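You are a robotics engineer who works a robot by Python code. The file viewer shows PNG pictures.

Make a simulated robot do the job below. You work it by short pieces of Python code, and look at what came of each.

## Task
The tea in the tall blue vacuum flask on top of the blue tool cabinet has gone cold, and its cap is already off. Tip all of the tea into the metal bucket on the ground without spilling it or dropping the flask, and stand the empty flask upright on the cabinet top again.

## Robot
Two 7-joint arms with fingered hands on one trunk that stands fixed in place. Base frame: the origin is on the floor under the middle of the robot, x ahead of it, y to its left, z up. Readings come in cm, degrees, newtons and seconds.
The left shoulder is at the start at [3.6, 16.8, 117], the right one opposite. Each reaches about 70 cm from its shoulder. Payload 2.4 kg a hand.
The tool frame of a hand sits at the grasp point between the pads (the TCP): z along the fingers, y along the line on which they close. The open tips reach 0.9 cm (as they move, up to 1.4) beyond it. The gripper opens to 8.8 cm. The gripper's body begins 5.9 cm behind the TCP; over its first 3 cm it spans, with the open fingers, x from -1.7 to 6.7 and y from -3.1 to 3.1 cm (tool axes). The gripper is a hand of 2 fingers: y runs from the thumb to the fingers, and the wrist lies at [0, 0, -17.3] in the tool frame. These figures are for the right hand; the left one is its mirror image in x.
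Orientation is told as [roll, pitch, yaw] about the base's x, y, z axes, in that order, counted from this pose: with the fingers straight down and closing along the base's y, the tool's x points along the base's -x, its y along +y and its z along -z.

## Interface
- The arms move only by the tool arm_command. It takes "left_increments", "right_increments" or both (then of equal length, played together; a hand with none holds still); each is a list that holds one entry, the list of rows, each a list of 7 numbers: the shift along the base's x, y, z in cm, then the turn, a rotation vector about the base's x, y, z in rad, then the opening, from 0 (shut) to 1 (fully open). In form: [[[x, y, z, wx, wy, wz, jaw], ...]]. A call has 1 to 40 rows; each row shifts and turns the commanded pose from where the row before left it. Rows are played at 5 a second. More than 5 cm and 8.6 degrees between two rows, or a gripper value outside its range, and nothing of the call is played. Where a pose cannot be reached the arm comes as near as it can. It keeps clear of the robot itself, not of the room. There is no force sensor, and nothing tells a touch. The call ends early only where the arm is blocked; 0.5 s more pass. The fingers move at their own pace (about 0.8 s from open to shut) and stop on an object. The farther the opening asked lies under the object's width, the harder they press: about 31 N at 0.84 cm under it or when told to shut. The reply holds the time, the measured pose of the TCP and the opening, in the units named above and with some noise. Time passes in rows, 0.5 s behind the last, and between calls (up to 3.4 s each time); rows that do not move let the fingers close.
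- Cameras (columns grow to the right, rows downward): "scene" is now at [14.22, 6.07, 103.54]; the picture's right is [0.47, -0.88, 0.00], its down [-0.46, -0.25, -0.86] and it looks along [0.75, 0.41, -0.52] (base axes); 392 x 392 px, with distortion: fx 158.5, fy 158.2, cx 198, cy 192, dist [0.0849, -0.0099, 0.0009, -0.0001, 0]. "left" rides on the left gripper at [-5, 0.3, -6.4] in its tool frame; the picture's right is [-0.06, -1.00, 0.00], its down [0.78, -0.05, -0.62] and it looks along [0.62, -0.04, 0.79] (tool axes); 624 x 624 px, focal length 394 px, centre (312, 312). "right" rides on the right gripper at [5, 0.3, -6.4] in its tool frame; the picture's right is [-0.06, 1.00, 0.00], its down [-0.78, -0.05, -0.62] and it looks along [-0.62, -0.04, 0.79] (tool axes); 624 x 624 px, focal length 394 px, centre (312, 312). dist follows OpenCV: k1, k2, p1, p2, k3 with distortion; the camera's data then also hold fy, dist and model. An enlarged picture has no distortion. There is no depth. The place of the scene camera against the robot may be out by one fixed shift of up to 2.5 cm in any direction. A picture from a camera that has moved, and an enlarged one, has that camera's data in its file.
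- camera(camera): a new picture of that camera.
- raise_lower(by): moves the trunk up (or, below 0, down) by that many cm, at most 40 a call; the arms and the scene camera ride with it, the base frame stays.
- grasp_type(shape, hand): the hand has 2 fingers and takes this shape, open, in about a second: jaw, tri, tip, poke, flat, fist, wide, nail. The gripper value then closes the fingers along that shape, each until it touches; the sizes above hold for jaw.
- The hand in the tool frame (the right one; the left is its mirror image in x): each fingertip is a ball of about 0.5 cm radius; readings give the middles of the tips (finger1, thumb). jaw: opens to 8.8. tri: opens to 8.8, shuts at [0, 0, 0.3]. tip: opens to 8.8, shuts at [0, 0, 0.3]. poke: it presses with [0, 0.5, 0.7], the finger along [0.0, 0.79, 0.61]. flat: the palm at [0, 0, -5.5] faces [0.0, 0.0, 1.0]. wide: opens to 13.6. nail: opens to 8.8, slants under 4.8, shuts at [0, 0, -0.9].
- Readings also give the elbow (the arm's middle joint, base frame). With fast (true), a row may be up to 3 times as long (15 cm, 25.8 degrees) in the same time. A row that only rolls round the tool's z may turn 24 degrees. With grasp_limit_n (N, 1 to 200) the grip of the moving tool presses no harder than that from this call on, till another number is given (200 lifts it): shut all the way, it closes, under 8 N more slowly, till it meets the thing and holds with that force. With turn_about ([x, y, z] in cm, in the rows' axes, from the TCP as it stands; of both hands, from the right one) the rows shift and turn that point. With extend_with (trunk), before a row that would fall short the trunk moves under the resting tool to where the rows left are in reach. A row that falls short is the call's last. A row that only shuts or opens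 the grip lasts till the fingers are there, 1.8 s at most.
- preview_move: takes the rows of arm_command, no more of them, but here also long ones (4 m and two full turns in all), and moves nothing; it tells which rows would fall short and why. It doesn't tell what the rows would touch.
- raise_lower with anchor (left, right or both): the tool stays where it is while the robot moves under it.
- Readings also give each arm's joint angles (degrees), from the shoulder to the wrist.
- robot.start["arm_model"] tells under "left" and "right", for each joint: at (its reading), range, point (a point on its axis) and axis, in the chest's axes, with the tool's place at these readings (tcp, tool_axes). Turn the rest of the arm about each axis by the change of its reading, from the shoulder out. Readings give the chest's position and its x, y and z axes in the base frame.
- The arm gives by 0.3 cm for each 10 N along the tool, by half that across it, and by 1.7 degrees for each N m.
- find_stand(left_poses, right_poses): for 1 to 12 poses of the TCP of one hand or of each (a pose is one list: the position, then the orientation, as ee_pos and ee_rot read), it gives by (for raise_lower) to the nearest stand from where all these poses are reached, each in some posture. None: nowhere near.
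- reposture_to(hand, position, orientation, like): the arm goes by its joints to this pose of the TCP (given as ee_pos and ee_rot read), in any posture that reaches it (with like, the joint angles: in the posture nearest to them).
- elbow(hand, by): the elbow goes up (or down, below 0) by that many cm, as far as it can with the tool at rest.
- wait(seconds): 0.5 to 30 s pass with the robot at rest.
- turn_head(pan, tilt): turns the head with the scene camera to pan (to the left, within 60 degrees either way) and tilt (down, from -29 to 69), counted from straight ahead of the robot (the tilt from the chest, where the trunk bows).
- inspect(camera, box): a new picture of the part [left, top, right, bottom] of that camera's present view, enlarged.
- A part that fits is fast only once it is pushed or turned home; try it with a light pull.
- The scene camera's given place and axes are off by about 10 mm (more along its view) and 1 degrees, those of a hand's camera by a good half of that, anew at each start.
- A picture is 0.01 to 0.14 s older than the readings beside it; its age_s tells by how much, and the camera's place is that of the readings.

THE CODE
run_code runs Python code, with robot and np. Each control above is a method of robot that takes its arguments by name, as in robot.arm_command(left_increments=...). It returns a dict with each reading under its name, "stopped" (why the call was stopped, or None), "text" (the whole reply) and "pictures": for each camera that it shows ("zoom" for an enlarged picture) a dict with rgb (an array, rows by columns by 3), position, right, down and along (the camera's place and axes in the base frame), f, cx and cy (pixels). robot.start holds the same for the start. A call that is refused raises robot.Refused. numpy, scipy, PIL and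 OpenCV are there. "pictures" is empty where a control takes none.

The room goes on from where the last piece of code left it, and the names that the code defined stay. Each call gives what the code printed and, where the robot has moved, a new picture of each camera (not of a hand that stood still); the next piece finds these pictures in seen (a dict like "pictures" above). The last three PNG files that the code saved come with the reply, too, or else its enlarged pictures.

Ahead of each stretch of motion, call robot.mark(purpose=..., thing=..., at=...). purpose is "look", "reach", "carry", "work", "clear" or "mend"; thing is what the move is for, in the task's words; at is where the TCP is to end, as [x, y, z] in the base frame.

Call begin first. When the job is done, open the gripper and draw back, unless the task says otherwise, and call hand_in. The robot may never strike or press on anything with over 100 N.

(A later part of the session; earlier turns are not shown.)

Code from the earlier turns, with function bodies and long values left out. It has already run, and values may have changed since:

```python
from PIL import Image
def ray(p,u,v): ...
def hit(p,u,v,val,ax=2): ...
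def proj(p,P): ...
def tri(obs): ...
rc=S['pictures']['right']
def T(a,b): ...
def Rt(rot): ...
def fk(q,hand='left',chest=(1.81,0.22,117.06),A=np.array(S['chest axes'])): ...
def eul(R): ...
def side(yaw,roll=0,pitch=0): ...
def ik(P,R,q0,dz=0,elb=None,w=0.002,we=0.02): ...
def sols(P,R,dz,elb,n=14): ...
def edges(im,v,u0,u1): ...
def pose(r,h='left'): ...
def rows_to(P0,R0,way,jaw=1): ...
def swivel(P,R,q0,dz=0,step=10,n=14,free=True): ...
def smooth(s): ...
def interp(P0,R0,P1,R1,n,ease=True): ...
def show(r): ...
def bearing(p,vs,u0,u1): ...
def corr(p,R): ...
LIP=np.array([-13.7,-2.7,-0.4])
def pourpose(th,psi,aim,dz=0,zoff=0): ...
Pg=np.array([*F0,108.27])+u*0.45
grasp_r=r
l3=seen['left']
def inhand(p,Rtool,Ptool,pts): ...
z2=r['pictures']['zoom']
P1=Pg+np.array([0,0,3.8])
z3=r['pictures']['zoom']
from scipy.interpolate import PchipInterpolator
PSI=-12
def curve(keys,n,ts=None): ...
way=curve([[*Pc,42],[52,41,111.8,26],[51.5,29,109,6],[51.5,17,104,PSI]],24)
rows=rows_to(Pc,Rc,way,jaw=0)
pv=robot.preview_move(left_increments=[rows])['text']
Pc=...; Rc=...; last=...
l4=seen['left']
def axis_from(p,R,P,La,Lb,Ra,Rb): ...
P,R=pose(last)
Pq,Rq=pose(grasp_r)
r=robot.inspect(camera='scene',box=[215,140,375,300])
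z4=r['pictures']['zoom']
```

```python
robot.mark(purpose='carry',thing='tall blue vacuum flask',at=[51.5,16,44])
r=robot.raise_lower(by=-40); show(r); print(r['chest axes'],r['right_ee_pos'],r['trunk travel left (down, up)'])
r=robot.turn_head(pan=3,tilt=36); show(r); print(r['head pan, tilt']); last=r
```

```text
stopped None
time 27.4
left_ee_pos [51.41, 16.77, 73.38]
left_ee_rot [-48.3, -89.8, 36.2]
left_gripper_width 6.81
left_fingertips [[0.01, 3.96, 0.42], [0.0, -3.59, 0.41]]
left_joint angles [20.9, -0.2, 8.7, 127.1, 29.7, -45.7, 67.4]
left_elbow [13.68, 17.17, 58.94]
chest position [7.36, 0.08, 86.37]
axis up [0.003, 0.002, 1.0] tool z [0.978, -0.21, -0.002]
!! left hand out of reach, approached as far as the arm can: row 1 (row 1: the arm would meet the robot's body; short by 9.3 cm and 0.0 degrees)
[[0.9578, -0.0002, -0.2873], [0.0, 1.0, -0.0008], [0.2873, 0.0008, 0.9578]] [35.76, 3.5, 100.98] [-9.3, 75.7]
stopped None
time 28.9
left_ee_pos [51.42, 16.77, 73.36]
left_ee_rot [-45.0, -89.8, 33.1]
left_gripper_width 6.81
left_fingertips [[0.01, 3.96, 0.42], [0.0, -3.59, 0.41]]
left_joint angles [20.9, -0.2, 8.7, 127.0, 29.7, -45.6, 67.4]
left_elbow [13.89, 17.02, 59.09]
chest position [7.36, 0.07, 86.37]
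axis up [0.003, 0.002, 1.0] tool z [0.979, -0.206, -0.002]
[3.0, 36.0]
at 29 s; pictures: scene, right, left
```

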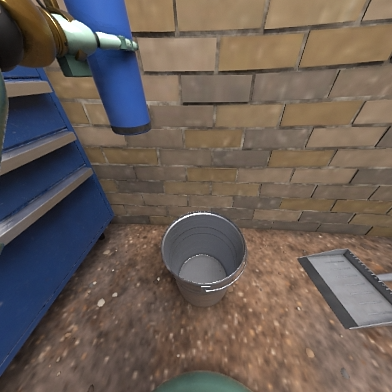

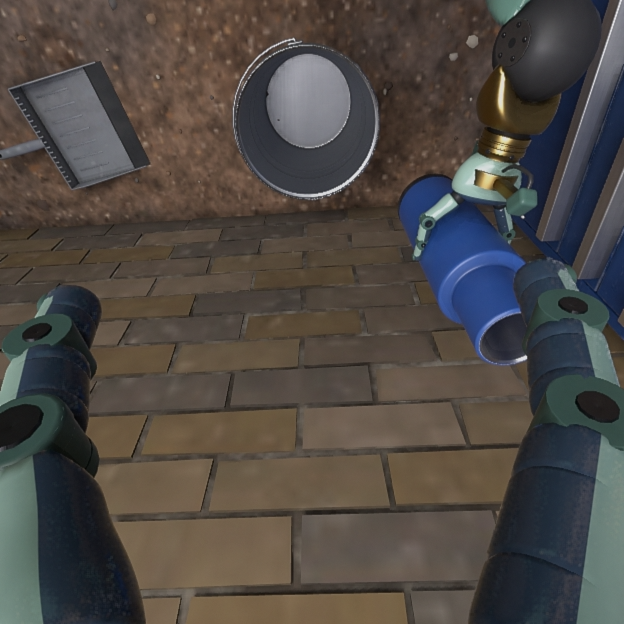

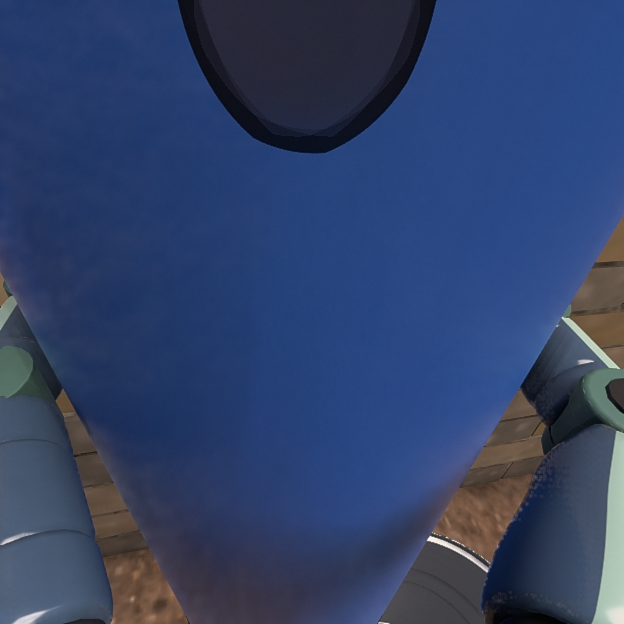

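```python
r2=seen['right']; s2=seen['scene']
print(s2['position'],s2['along'],r2['position'])
for z in (22,24,26,28):
    a=np.array([hit(r2,*q,z) for q in [(235,120),(379,120),(309,198),(305,42)]]); b=np.array([hit(rc,*q,z) for q in [(253,92),(362,92),(307,155),(307,32)]])
    c=np.array([hit(s2,*q,z) for q in [(162,248),(246,248),(203,212),(203,286)]])
    for w in (a,b,c): print(z,'x',(w[2,0]+w[3,0]).round(1)/2,'y',(w[0,1]+w[1,1]).round(1)/2,'dia',(w[2,0]-w[3,0]).round(1),abs(w[1,1]-w[0,1]).round(1))
print('bottom',(hit(r2,308,148,1)+hit(r2,308,54,1))/2)
Pc,Rc=np.array([51.5,16.85,73.36]),side(PSI)
for psi in (-12,-20,-28):
  for zoff in (0,4,8):
    way=[pourpose(t,psi,np.array([49,1.5]),0,zoff) for t in (0,25,50,70,90,105,120,135,150,160)]
    print(psi,zoff,robot.preview_move(left_increments=[rows_to(Pc,Rc,way,0)])['text'].split('\n')[0][:260])
print(robot.find_stand(left_poses=[[*map(float,p),*map(float,eul(R))] for p,R in [pourpose(t,-15,np.array([49,1.5])) for t in (25,50,70,90,120,160)]])['text'])
```

```text
[16.59  0.68 71.86] [ 0.8   0.04 -0.59] [ 30.65   3.91 107.41]
22 x 50.5 y 1.55 dia 28.9 28.6
22 x 50.6 y 1.6 dia 28.5 28.3
22 x 53.85 y 0.35 dia 30.7 29.7
24 x 50.05 y 1.6 dia 28.2 28.0
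24 x 50.25 y 1.6 dia 28.0 27.8
24 x 52.35 y 0.35 dia 29.5 28.6
26 x 49.6 y 1.7 dia 27.6 27.3
26 x 49.9 y 1.65 dia 27.6 27.3
26 x 50.9 y 0.4 dia 28.2 27.4
28 x 49.1 y 1.75 dia 26.9 26.6
28 x 49.55 y 1.7 dia 27.1 26.8
28 x 49.4 y 0.4 dia 27.0 26.2
bottom [49.84  1.49  1.  ]
-12 0 left hand would fall short: row 3, 4, 5, 6, 7 (row 3: the arm is stretched; short by 1.8 cm and 13.0 degrees; another posture of the arm reaches the last pose; with extend_with the robot looks for a place from which the rows are in reach)
-12 4 left hand would fall short: row 5 (row 5: the arm is stretched; short by 0.4 cm and 7.0 degrees; another posture of the arm reaches the last pose; with extend_with the robot looks for a place from which the rows are in reach)
-12 8 every row is in reach
-20 0 left hand would fall short: row 2, 3, 4, 5, 6, 7, 8 (row 2: the arm is stretched; short by 0.8 cm and 8.0 degrees; another posture of the arm reaches the last pose; with extend_with the robot looks for a place from which the rows are in reach)
-20 4 left hand would fall short: row 4, 5, 6 (row 4: the arm is stretched; short by 1.9 cm and 16.0 degrees; another posture of the arm reaches the last pose; with extend_with the robot looks for a place from which the rows are in reach)
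-20 8 every row is in reach
-28 0 left hand would fall short: row 1, 2, 3, 4, 5, 6, 7, 8 (row 1: the arm is stretched; short by 0.8 cm and 0.0 degrees; another posture of the arm reaches the last pose; with extend_with the robot looks for a place from which the rows are in reach)
-28 4 left hand would fall short: row 3, 4, 5, 6, 7 (row 3: the arm is stretched; short by 1.9 cm and 15.0 degrees; another posture of the arm reaches the last pose; with extend_with the robot looks for a place from which the rows are in reach)
-28 8 left hand would fall short: row 4, 5 (row 4: the arm is stretched; short by 0.6 cm and 3.0 degrees; another posture of the arm reaches the last pose; with extend_with the robot looks for a place from which the rows are in reach)
by: None
at 29 s; pictures: scene
```

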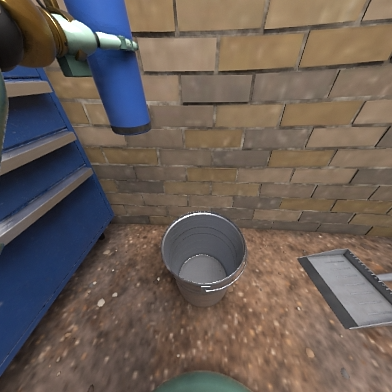

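```python
AIM=np.array([49.2,1.6]); 
def pp(th,psi=PSI):
    R=side(psi,th)
    sd=np.array([-np.sin(np.radians(psi)),np.cos(np.radians(psi))])
    off=float(PchipInterpolator([0,25,50,70,90,120,165],[11.5,6.5,4,3.8,3.6,3,3])(th))
    zt=float(PchipInterpolator([0,25,50,70,90,120,165],[46,44,43,42.5,42.3,42.5,44])(th))
    Pt=np.array([*(AIM+sd*off),0])-R@LIP; Pt[2]=zt
    return Pt,R
for t in (0,25,50,70,90,120,150,165): p,R=pp(t); print(t,p,'lip',p+R@LIP,'base',p+R@np.array([11.7,-3.8,0]))
way=[pp(t) for t in list(range(0,166,11))+list(range(154,-1,-22))]
print(robot.preview_move(left_increments=[rows_to(Pc,Rc,way,0)])['text'].split('\n')[0])
n=30; way=[]
for i in range(1,n+1):
    s=i/n; th=40*smooth(np.clip((s-0.45)/0.55,0,1)); p,R=pp(th)
    a=smooth(np.clip(s/0.85,0,1))
    way.append((p+(Pc-pp(0)[0])*(1-a),R))
rows=rows_to(Pc,Rc,way,0)
pv=robot.preview_move(left_increments=[rows])['text']; print(pv)
if pv.startswith('every'):
    robot.mark(purpose='carry',thing='tall blue vacuum flask',at=[float(x) for x in way[-1][0]])
    r=robot.arm_command(left_increments=[rows]); show(r); last=r; Pc,Rc=way[-1]
```

```text
0 [52.54 15.41 46.  ] lip [51.59 12.85 59.7 ] base [51.75 11.69 34.3 ]
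25 [52.66 15.93 44.  ] lip [50.55  7.96 55.28] base [52.97 17.4  31.79]
50 [52.97 17.39 43.  ] lip [50.03  5.51 49.74] base [54.32 23.77 32.57]
70 [53.25 18.73 42.5 ] lip [49.99  5.32 44.65] base [55.27 28.21 34.93]
90 [53.19 18.44 42.3 ] lip [49.95  5.12 39.6 ] base [55.62 29.88 38.5 ]
120 [52.4  14.74 42.5 ] lip [49.82  4.53 33.31] base [54.9  26.51 45.06]
150 [51.15  8.86 43.32] lip [49.82  4.53 30.1 ] base [53.05 17.81 51.55]
165 [50.41  5.37 44.  ] lip [49.82  4.53 30.07] base [51.8  11.92 54.32]
every row is in reach
every row is in reach
left fingertips at the last pose, as now bent (base frame): [[53.7, 19.6, 45.8], [52.5, 13.9, 40.9]]
stopped None
time 35.2
left_ee_pos [52.63, 16.73, 43.26]
left_ee_rot [89.9, -50.0, -102.0]
left_gripper_width 6.26
left_fingertips [[0.02, 3.6, 0.39], [0.08, -3.96, 0.28]]
left_joint angles [30.7, 17.4, -35.6, 45.8, 32.1, 38.8, 47.4]
left_elbow [17.71, 23.26, 60.63]
chest position [7.38, 0.1, 86.37]
axis up [-0.134, -0.629, 0.766] tool z [0.978, -0.209, -0.001]
at 35 s; pictures: scene, left
```

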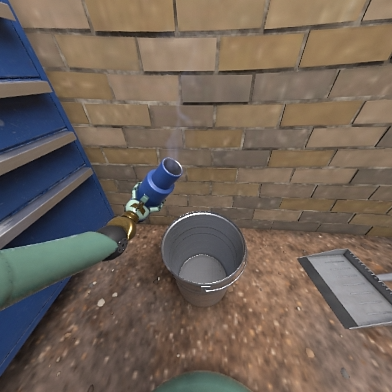

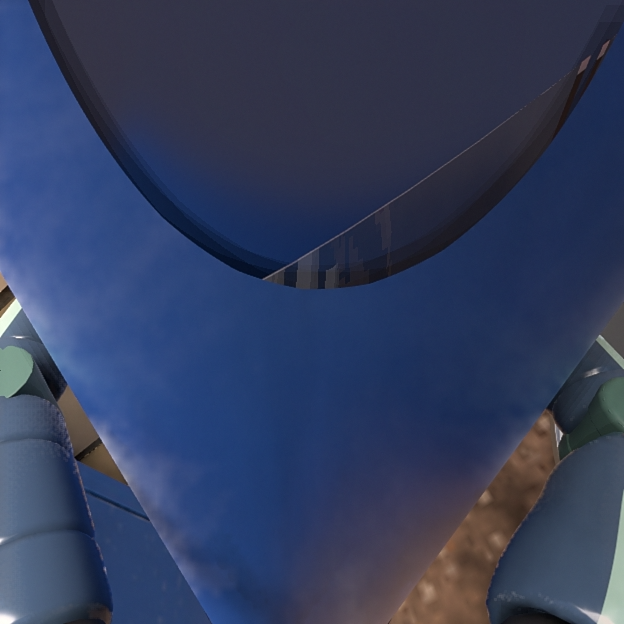

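```python
l5=seen['left']; P,R=pose(last)
print('now',axis_from(l5,R,P,(0,272),(212,622),(623,303),(388,622)))
r=robot.inspect(camera='scene',box=[110,140,210,240]); z5=r['pictures']['zoom']; Image.fromarray(z5['rgb']).resize((1176,1176),Image.LANCZOS).save('z5.png')
r=robot.camera(camera='right'); r5=r['pictures']['right']
r=robot.inspect(camera='right',box=[230,20,470,260]); z6=r['pictures']['zoom']; Image.fromarray(z6['rgb']).resize((1248,1248),Image.LANCZOS).save('z6.png')
print(proj(z6,[P+R@np.array([-13.7,0,-0.4]),P,P+R@np.array([11.7,0,-0.4])])*2)
print(proj(z5,[P+R@np.array([-13.7,0,-0.4]),P,P+R@np.array([11.7,0,-0.4])])*3)
```

```text
now (array([ 1.49, -3.63]), array([ 0.  , -0.01, -0.82]))
[[ 638.6   846.93]
 [ 887.93  780.11]
 [1056.7   715.17]]
[[744.66 334.5 ]
 [456.28 661.09]
 [266.12 877.2 ]]
at 35 s; pictures: z5.png, z6.png
```

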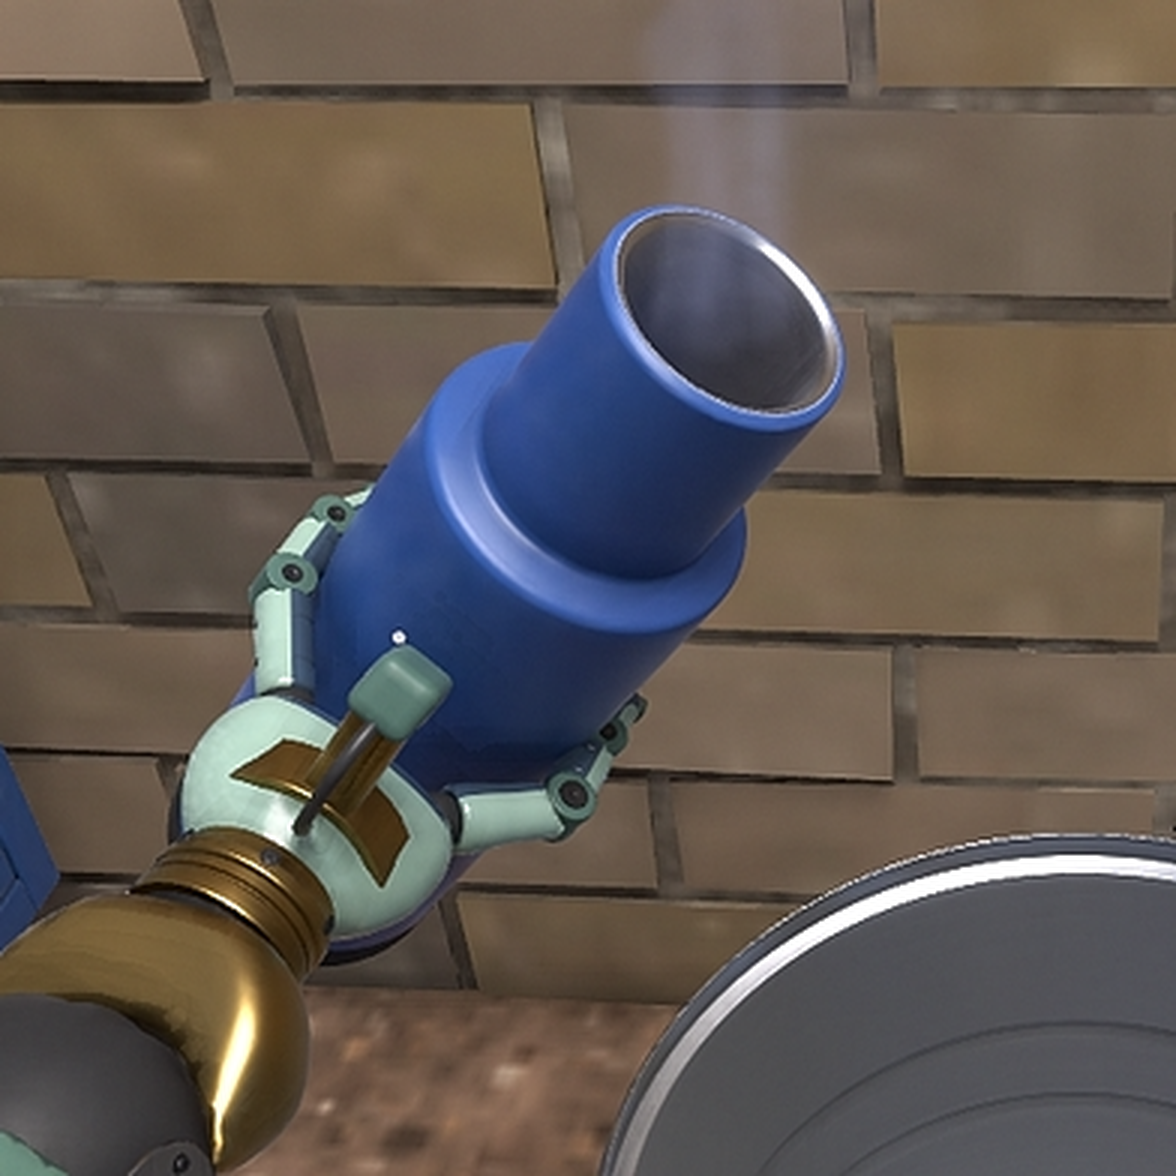

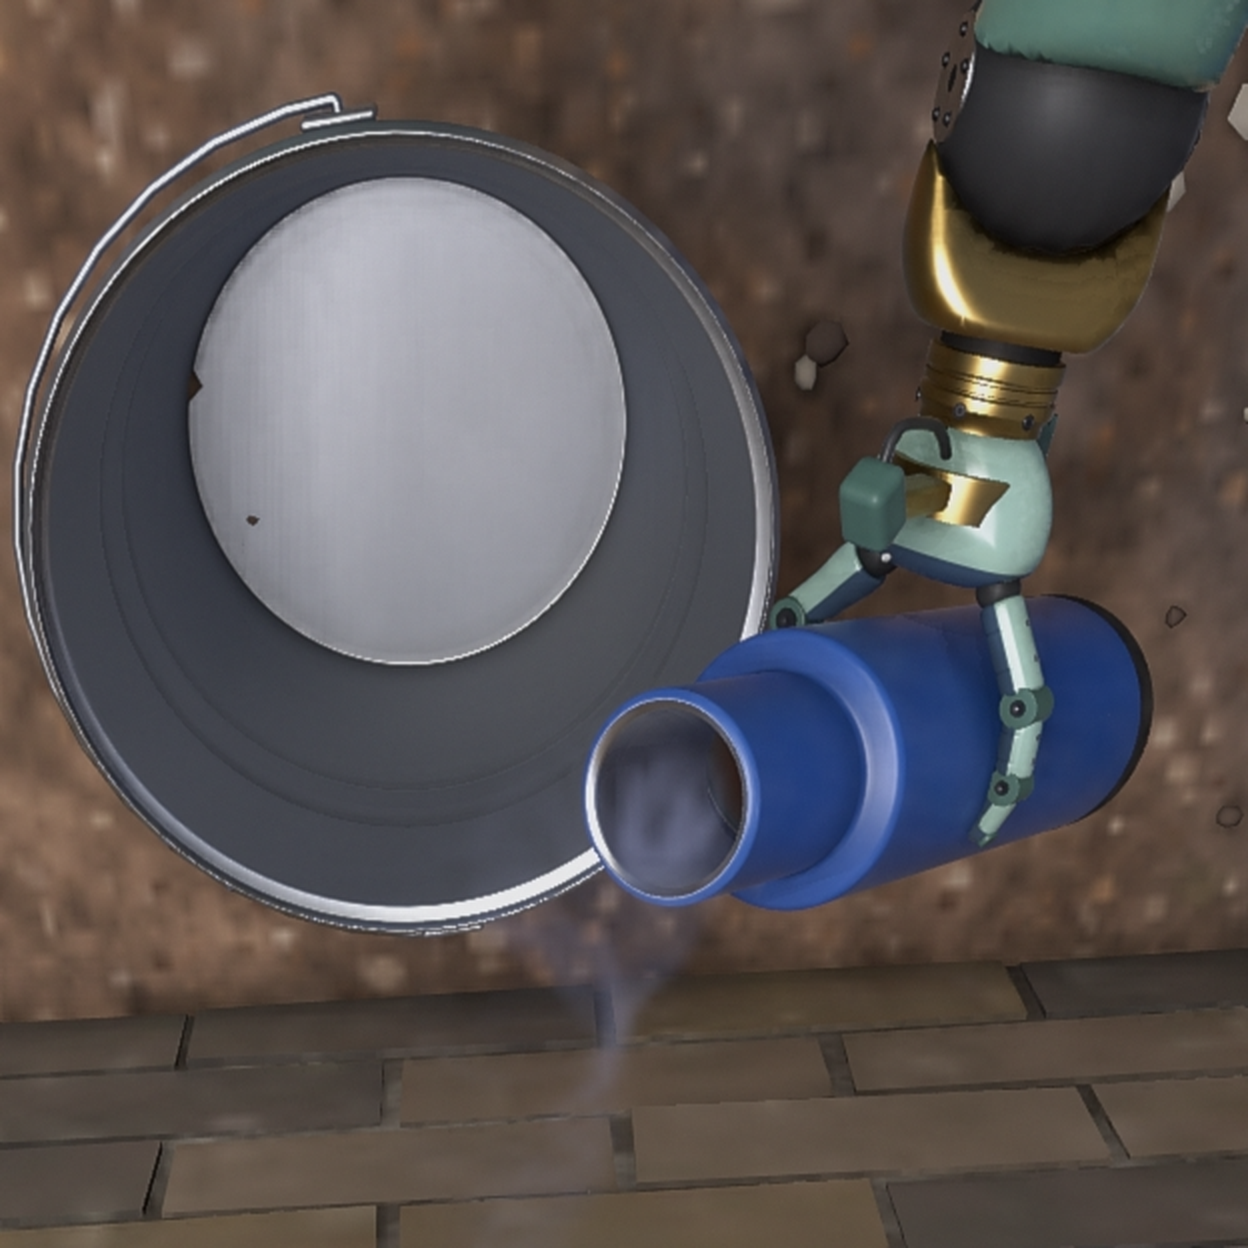

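```python
def tilt(ths,purpose='work'):
    global Pc,Rc,last
    way=[pp(t) for t in ths]; rows=rows_to(Pc,Rc,way,0)
    pv=robot.preview_move(left_increments=[rows])['text']
    if not pv.startswith('every'): print(pv); return
    robot.mark(purpose=purpose,thing='tea from the flask into the metal bucket',at=[float(x) for x in way[-1][0]])
    r=robot.arm_command(left_increments=[rows]); show(r); last=r; Pc,Rc=way[-1]
def looks():
    r=robot.inspect(camera='scene',box=[110,150,270,310]); a=r['pictures']['zoom']; Image.fromarray(a['rgb']).resize((980,980),Image.LANCZOS).save('za.png')
    r=robot.inspect(camera='right',box=[230,20,470,260]); b=r['pictures']['zoom']; Image.fromarray(b['rgb']).resize((936,936),Image.LANCZOS).save('zb.png')
    return a,b
steps=[1,1.8]+[2.2]*7+[2,1.8,1.6,1.4,1.2]+[1.0]*10+[0.8]
ths=40+np.cumsum(steps); print(ths[-1],len(ths))
tilt(ths); za,zb=looks()
```

```text
77.0 25
stopped None
time 40.8
left_ee_pos [52.92, 18.84, 42.33]
left_ee_rot [90.1, -12.9, -102.0]
left_gripper_width 6.16
left_fingertips [[-0.02, 3.3, 0.37], [0.04, -4.22, 0.12]]
left_joint angles [34.1, 15.7, -32.4, 34.9, 22.5, 43.9, 19.4]
left_elbow [19.42, 22.67, 61.54]
chest position [7.38, 0.1, 86.36]
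axis up [-0.203, -0.953, 0.223] tool z [0.978, -0.208, 0.002]
at 41 s; pictures: scene, left, za.png, zb.png
```

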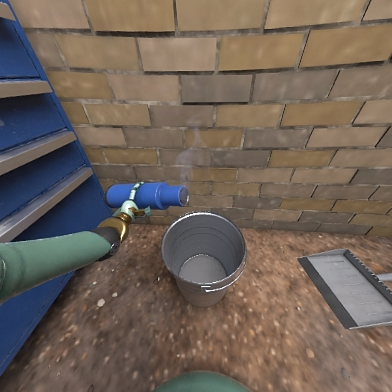

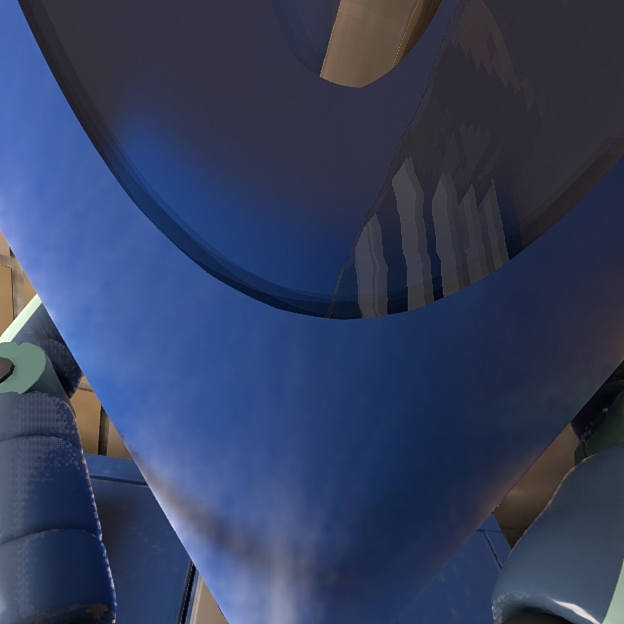

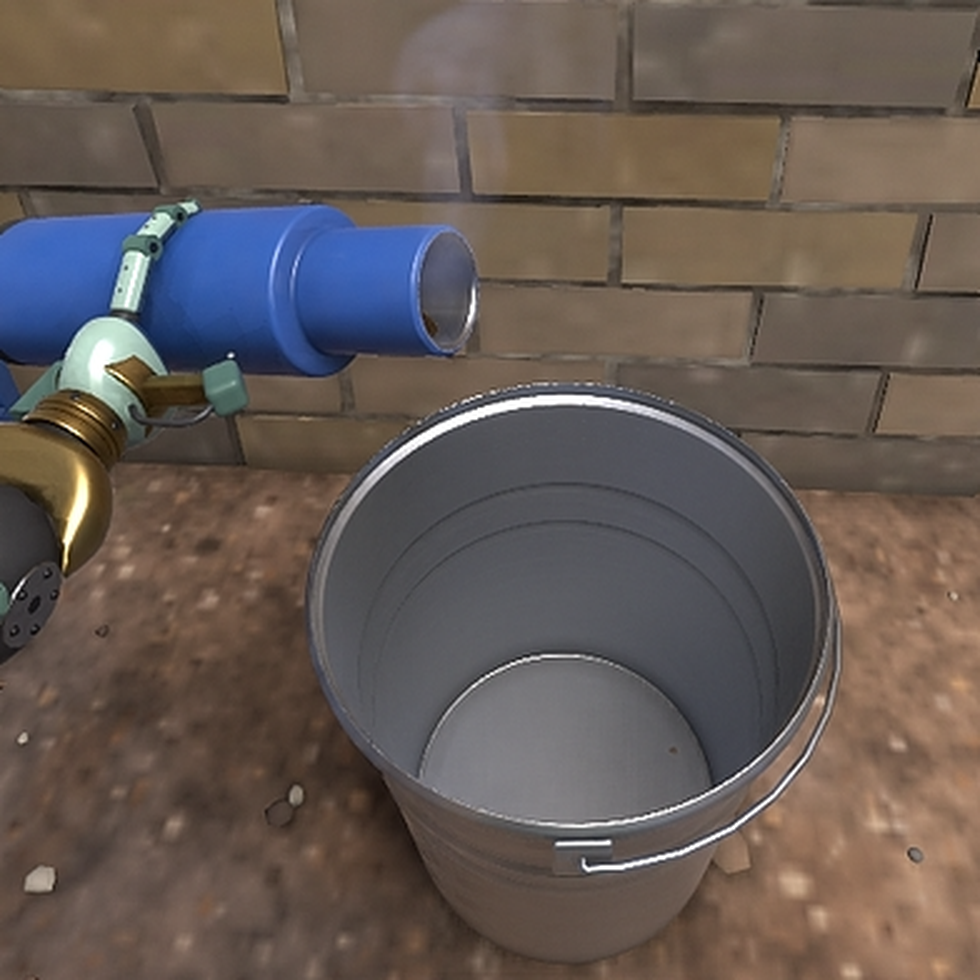

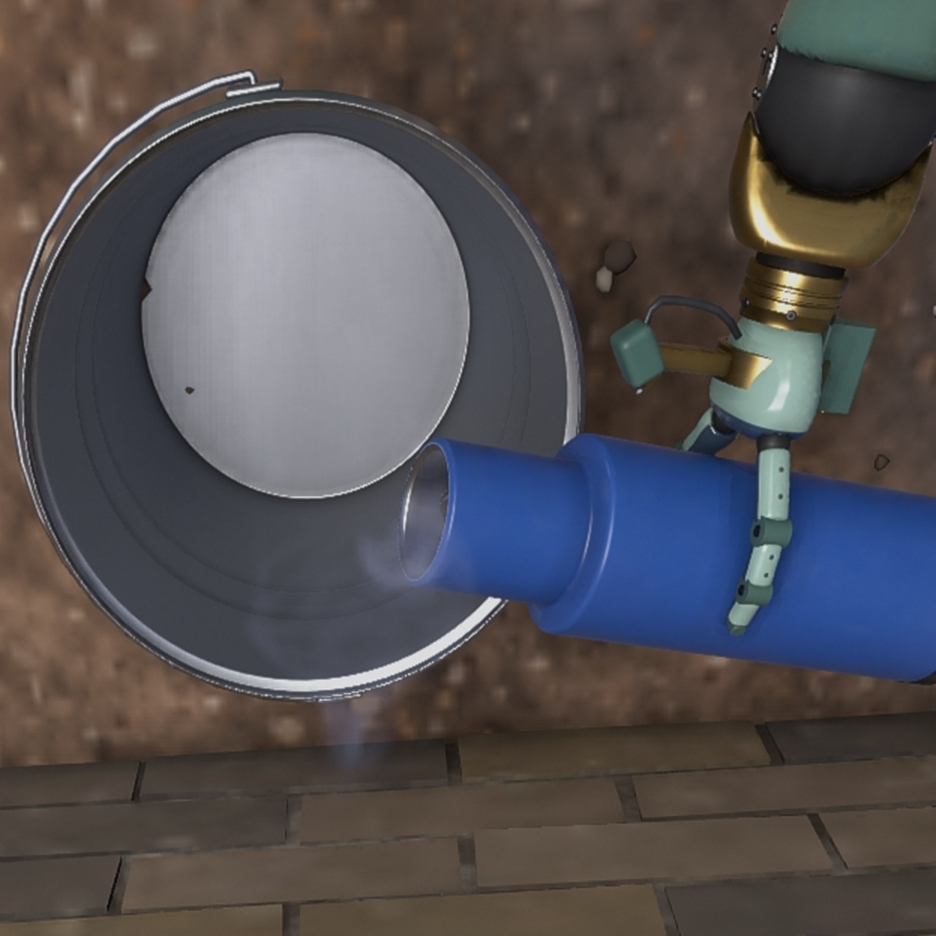

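```python
print('lip',hit(zb,404/1.5,520/1.5,43.2), tri([(zb,404/1.5,520/1.5),(za,458/2.5,345/2.5)]))
tilt(77+np.cumsum([0.4]+[0.6]*14+[0.2])); za,zb=looks()
```

```text
lip [49.41  6.01 43.2 ] (array([49.41,  5.94, 43.26]), [np.float64(0.07089654537240173), np.float64(0.07089654537240017)])
stopped None
time 46.3
left_ee_pos [53.16, 18.63, 42.33]
left_ee_rot [89.9, -4.2, -102.1]
left_gripper_width 6.13
left_fingertips [[-0.02, 3.3, 0.37], [0.04, -4.22, 0.12]]
left_joint angles [34.2, 14.9, -31.1, 34.2, 20.6, 43.9, 11.1]
left_elbow [19.37, 22.41, 61.15]
chest position [7.37, 0.09, 86.37]
axis up [-0.209, -0.975, 0.073] tool z [0.978, -0.21, -0.002]
at 47 s; pictures: scene, left, za.png, zb.png
```

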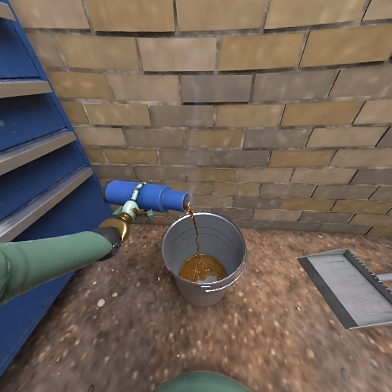

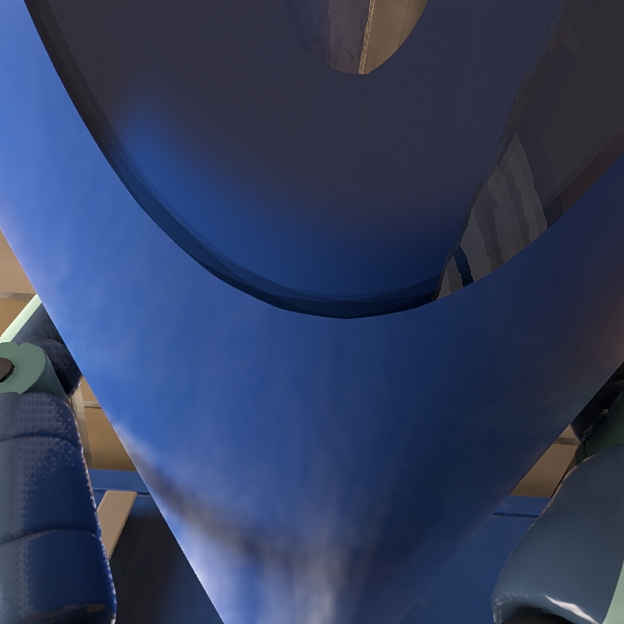

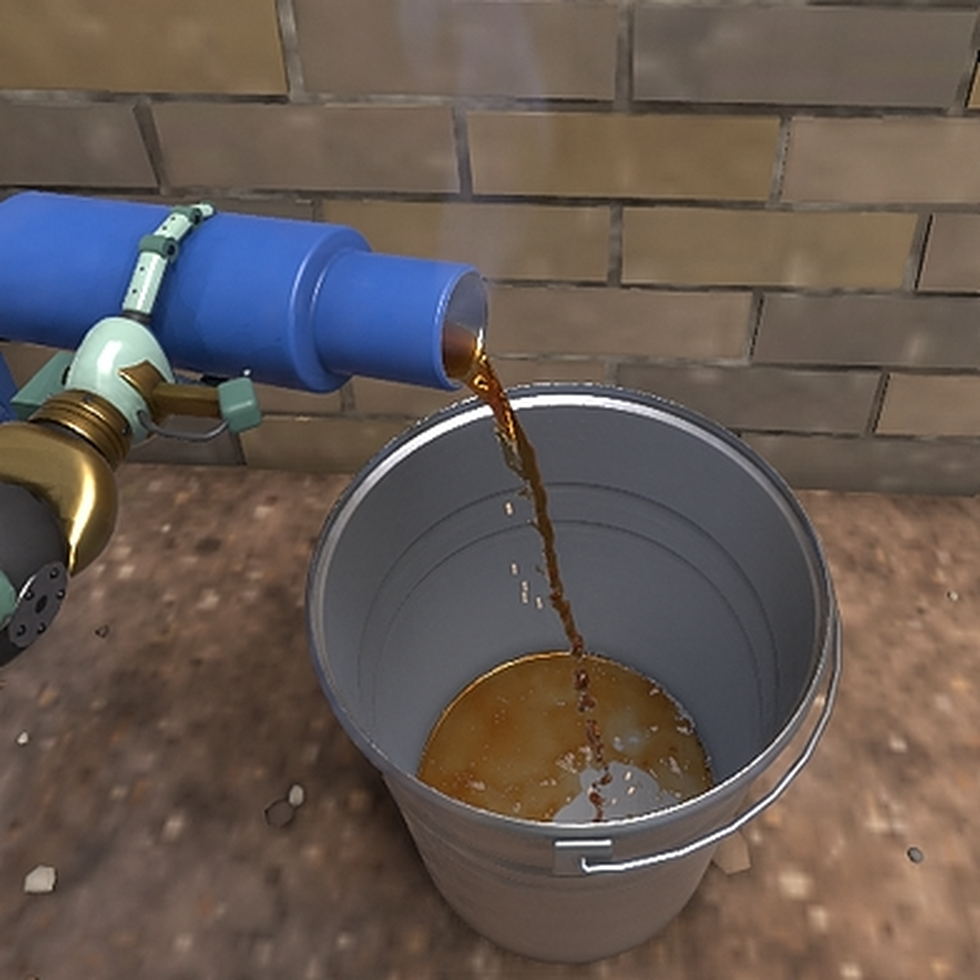

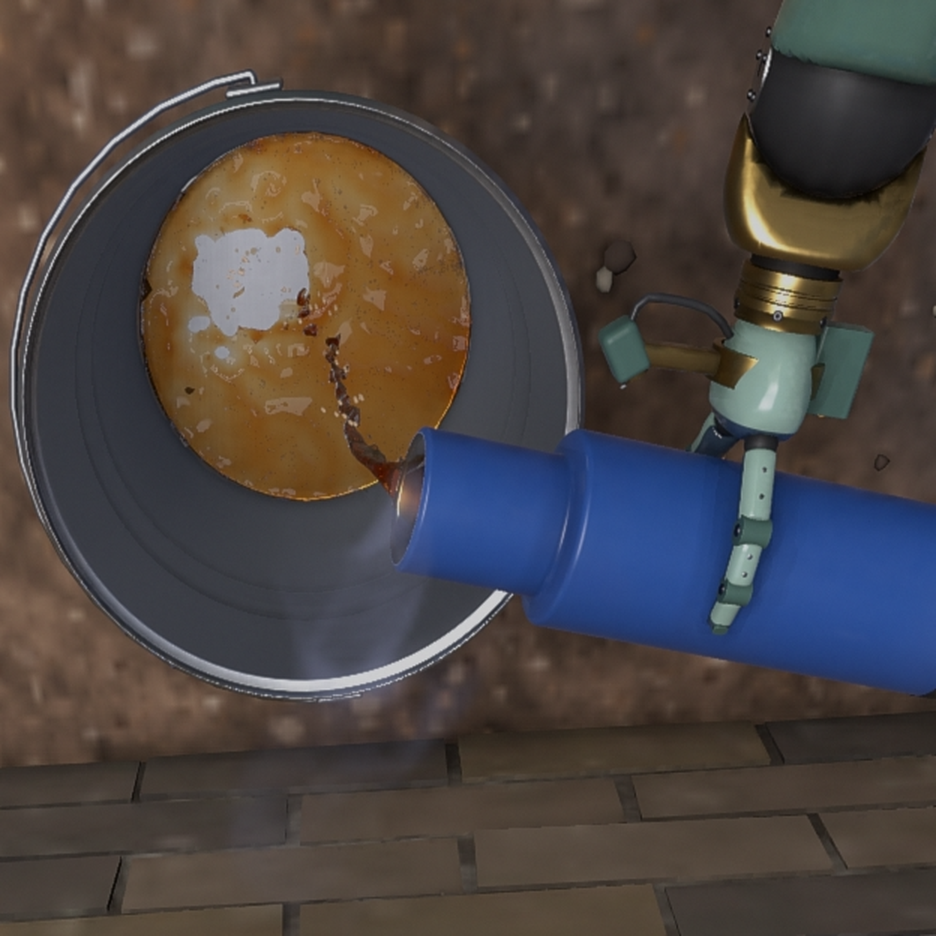

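```python
steps=[0.6]*6+[0.7,0.8,0.9,1.0,1.1,1.2,1.4,1.6,1.8,2,2.3,2.6]+[3.0]*16+[2.6,2,1.4,0.8]
ths=86+np.cumsum(steps); print(len(ths),ths[-1]); TH=ths[-1]
tilt(ths); za,zb=looks()
```

```text
38 161.8
stopped None
time 59.3
left_ee_pos [50.41, 6.07, 43.69]
left_ee_rot [90.4, 71.7, -101.5]
left_gripper_width 6.06
left_fingertips [[-0.02, 3.3, 0.37], [-0.04, -4.12, 0.1]]
left_joint angles [21.2, -3.7, -11.8, 53.4, 0.4, 31.5, -74.7]
left_elbow [14.0, 14.67, 58.95]
chest position [7.32, 0.03, 86.37]
axis up [-0.063, -0.308, -0.949] tool z [0.979, -0.206, 0.002]
at 60 s; pictures: scene, left, za.png, zb.png
```

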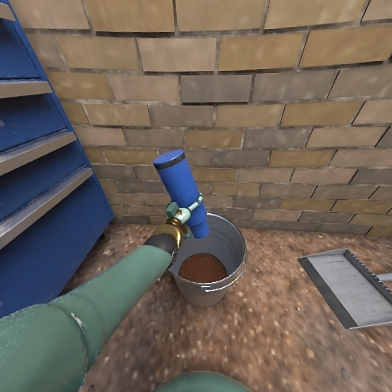

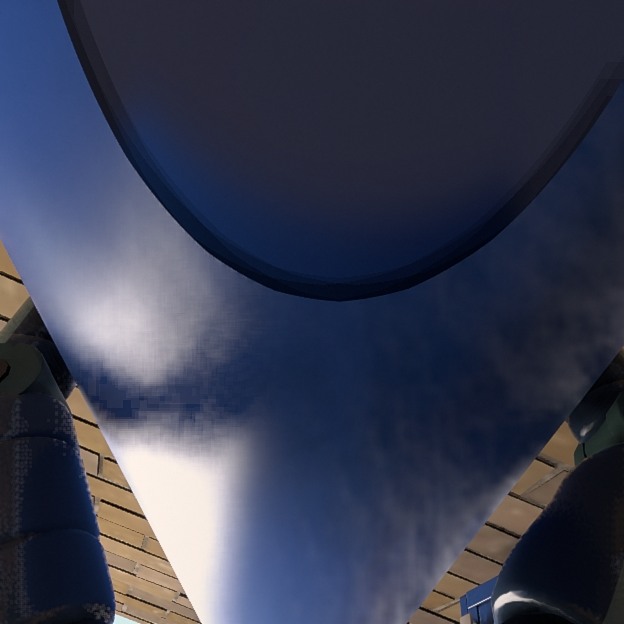

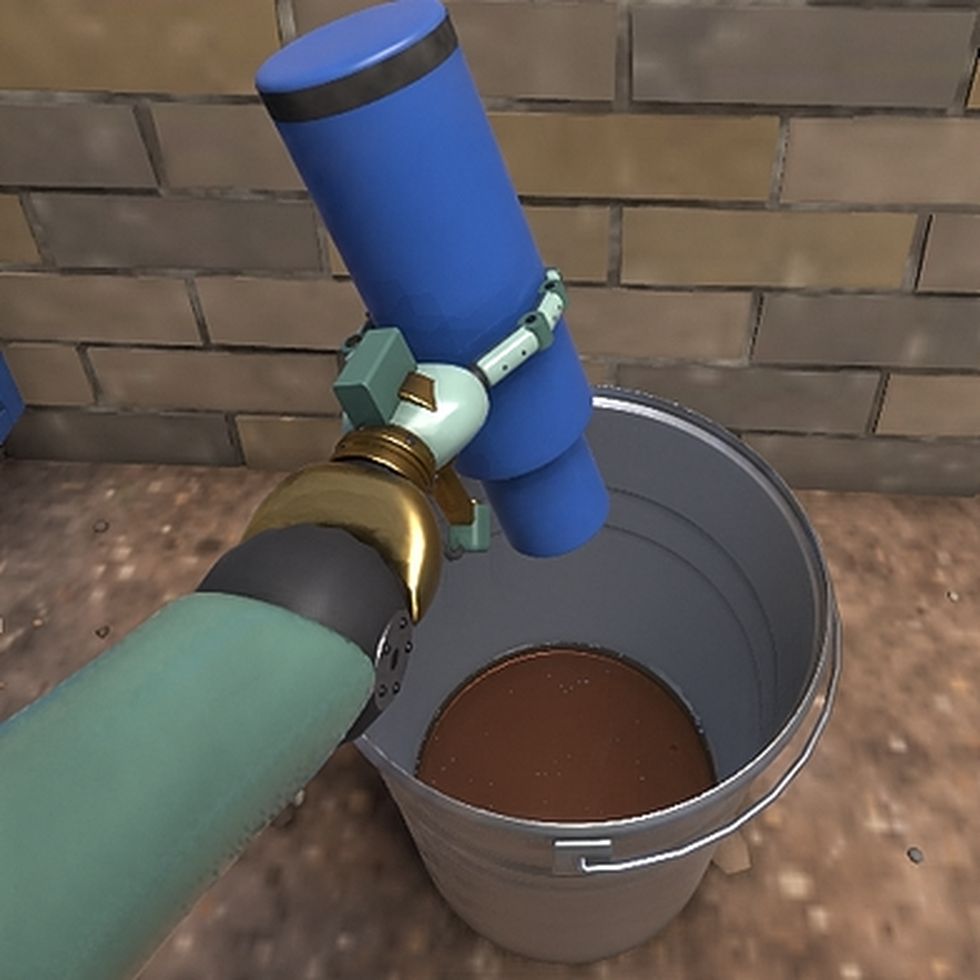

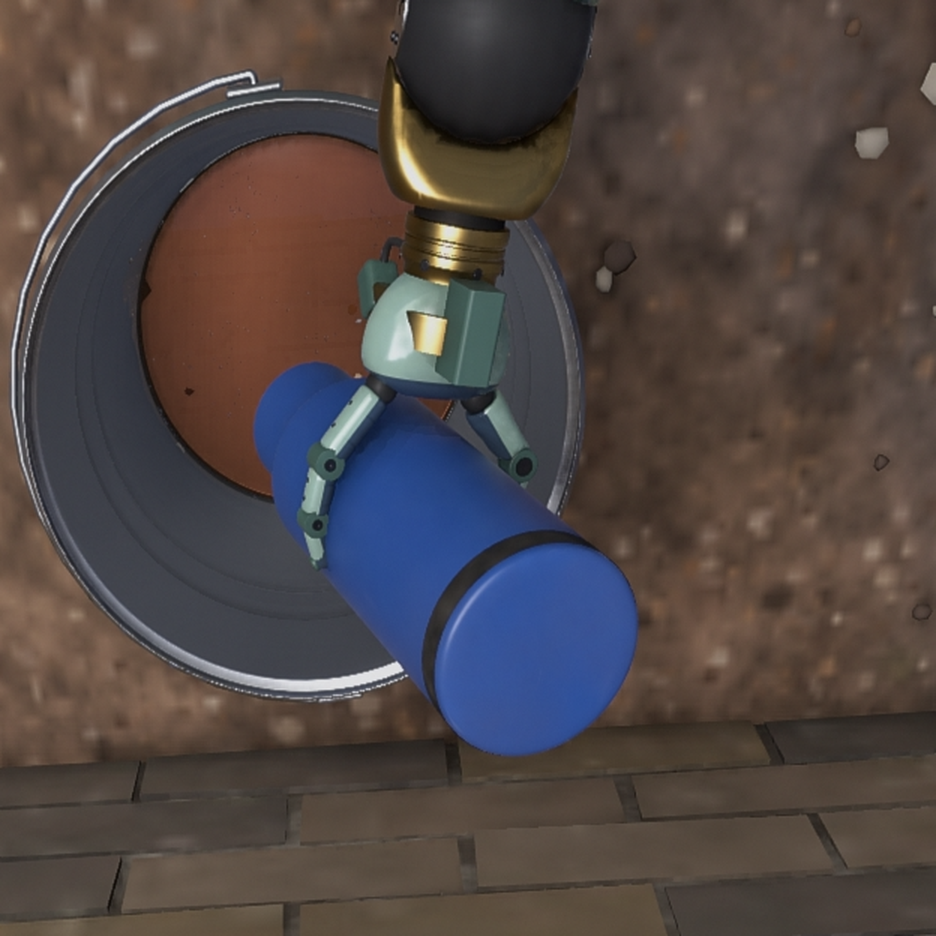

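```python
n=38; way=[]
Pup=np.array([52.0,19.0,68.0])
for i in range(1,n+1):
    s=i/n
    a=np.clip(s/0.82,0,1); th=TH*(1-(0.5*smooth(a)+0.5*np.interp(a,[0,0.1,0.9,1],[0,0.055,0.945,1])))
    p,R=pp(th)
    b=smooth(np.clip((s-0.48)/0.52,0,1))
    way.append((p*(1-b)+Pup*b,R))
rows=rows_to(Pc,Rc,way,0)
A=np.array(rows); print(np.linalg.norm(A[:,:3],axis=1).max(),np.degrees(np.linalg.norm(A[:,3:6],axis=1)).max())
pv=robot.preview_move(left_increments=[rows])['text']; print(pv)
if pv.startswith('every'):
    robot.mark(purpose='carry',thing='empty flask back to the cabinet top',at=[53,53,108.3])
    r=robot.arm_command(left_increments=[rows]); show(r); last=r; Pc,Rc=way[-1]
    za,zb=looks()
```

```text
1.9651077937806942 6.781334725975598
every row is in reach
left fingertips at the last pose, as now bent (base frame): [[53.0, 22.1, 68.0], [51.1, 15.0, 68.0]]
stopped None
time 68.6
left_ee_pos [52.0, 18.92, 67.91]
left_ee_rot [-70.2, -89.8, 58.2]
left_gripper_width 6.02
left_fingertips [[0.04, 3.37, 0.4], [0.02, -3.97, 0.07]]
left_joint angles [15.8, 6.8, 8.0, 117.2, 40.5, -31.4, 61.3]
left_elbow [11.39, 20.4, 59.15]
chest position [7.44, 0.1, 86.42]
axis up [0.002, 0.003, 1.0] tool z [0.978, -0.208, -0.001]
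at 69 s; pictures: scene, left, za.png, zb.png
```

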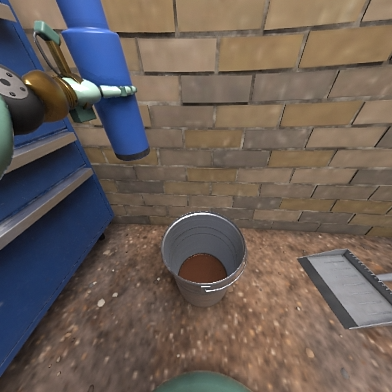

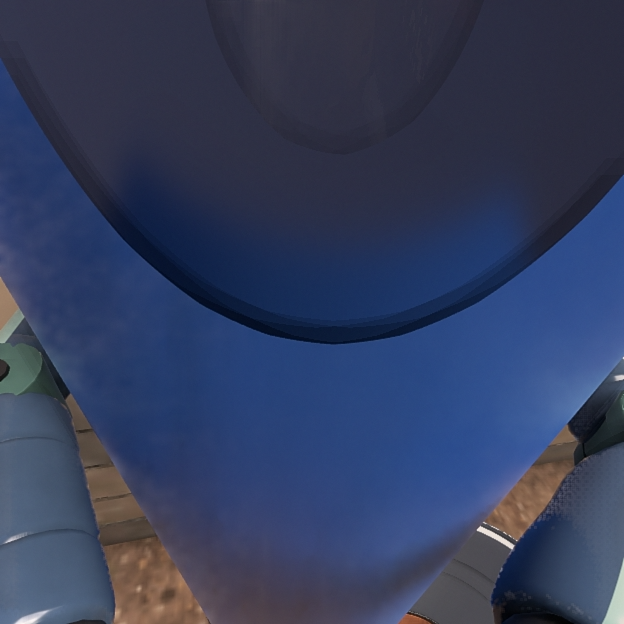

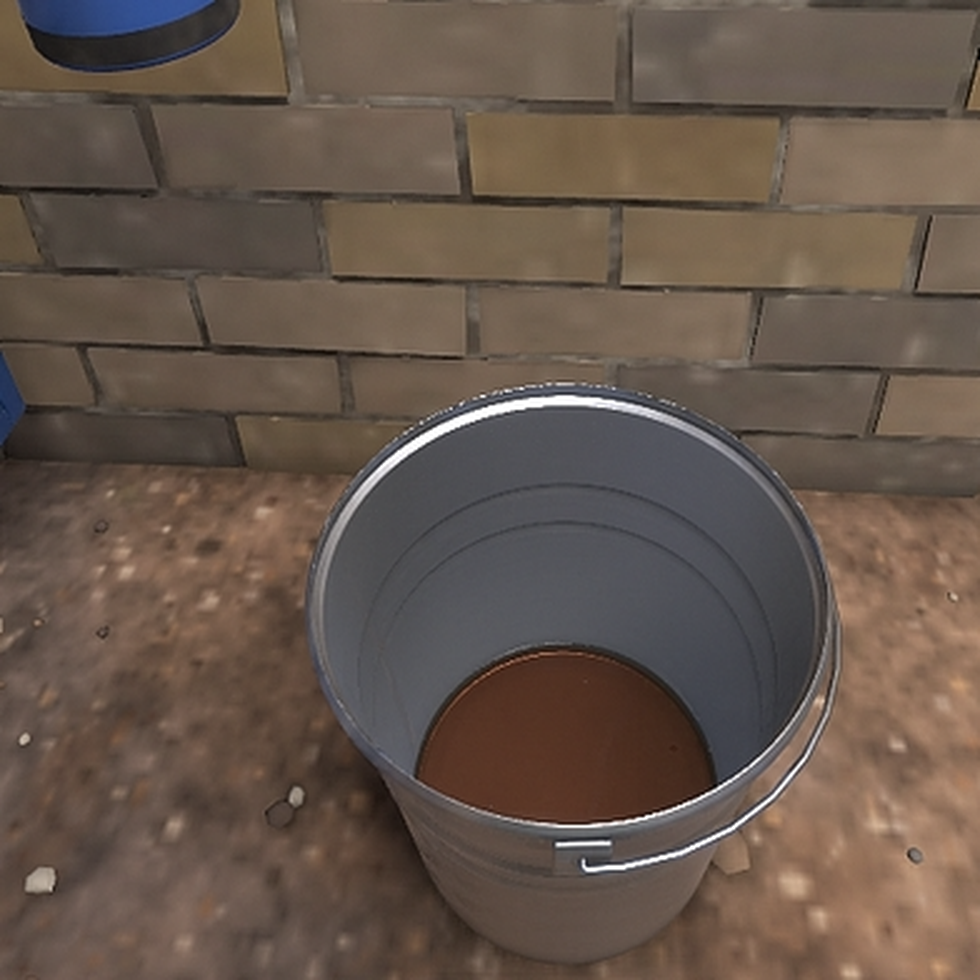

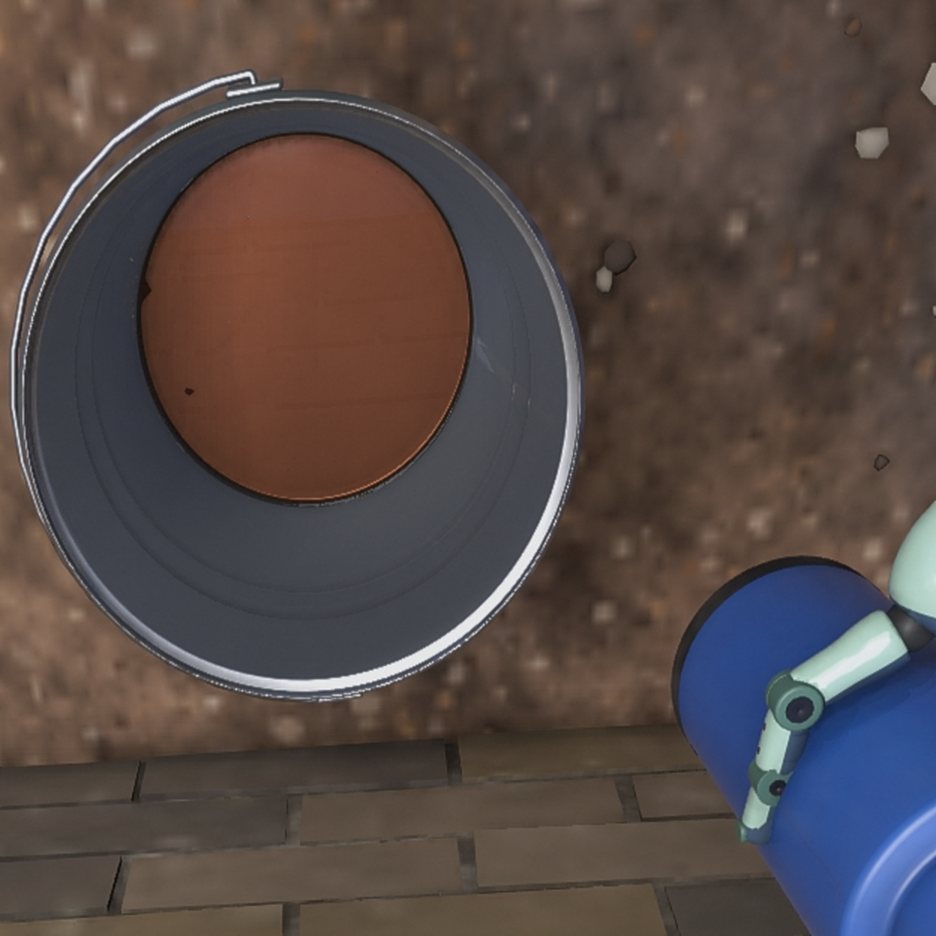

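```python
robot.mark(purpose='carry',thing='empty flask back to the cabinet top',at=[53,53,108.3])
r=robot.raise_lower(by=30.7); show(r); print(r['chest axes'],r['right_ee_pos'],r['trunk travel left (down, up)'])
r=robot.turn_head(pan=33,tilt=5); show(r); print(r['head pan, tilt']); last=r
r=robot.inspect(camera='scene',box=[200,140,370,310]); z7=r['pictures']['zoom']; Image.fromarray(z7['rgb']).resize((1176,1176),Image.LANCZOS).save('z7.png')
```

```text
stopped None
time 72.9
left_ee_pos [51.89, 19.11, 98.51]
left_ee_rot [-70.6, -89.9, 58.8]
left_gripper_width 6.02
left_fingertips [[0.04, 3.37, 0.4], [0.02, -3.97, 0.07]]
left_joint angles [13.6, 7.0, 6.0, 104.1, 41.8, -29.2, 58.3]
left_elbow [10.96, 20.58, 90.89]
chest position [1.99, 0.04, 116.82]
axis up [0.001, 0.001, 1.0] tool z [0.979, -0.204, -0.001]
[[0.9977, -0.0001, -0.0679], [0.0, 1.0, -0.001], [0.0679, 0.001, 0.9977]] [35.87, 3.58, 131.63] [-40.0, 45.0]
stopped None
time 74.2
left_ee_pos [51.87, 19.05, 98.57]
left_ee_rot [-83.6, -89.9, 71.8]
left_gripper_width 6.02
left_fingertips [[0.04, 3.37, 0.4], [0.02, -3.97, 0.07]]
left_joint angles [13.7, 7.1, 6.1, 104.1, 41.9, -29.2, 58.3]
left_elbow [10.88, 20.44, 90.83]
chest position [1.98, 0.03, 116.83]
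axis up [0.001, 0.002, 1.0] tool z [0.979, -0.204, -0.0]
[33.0, 5.1]
at 74 s; pictures: scene, right, left, z7.png
```

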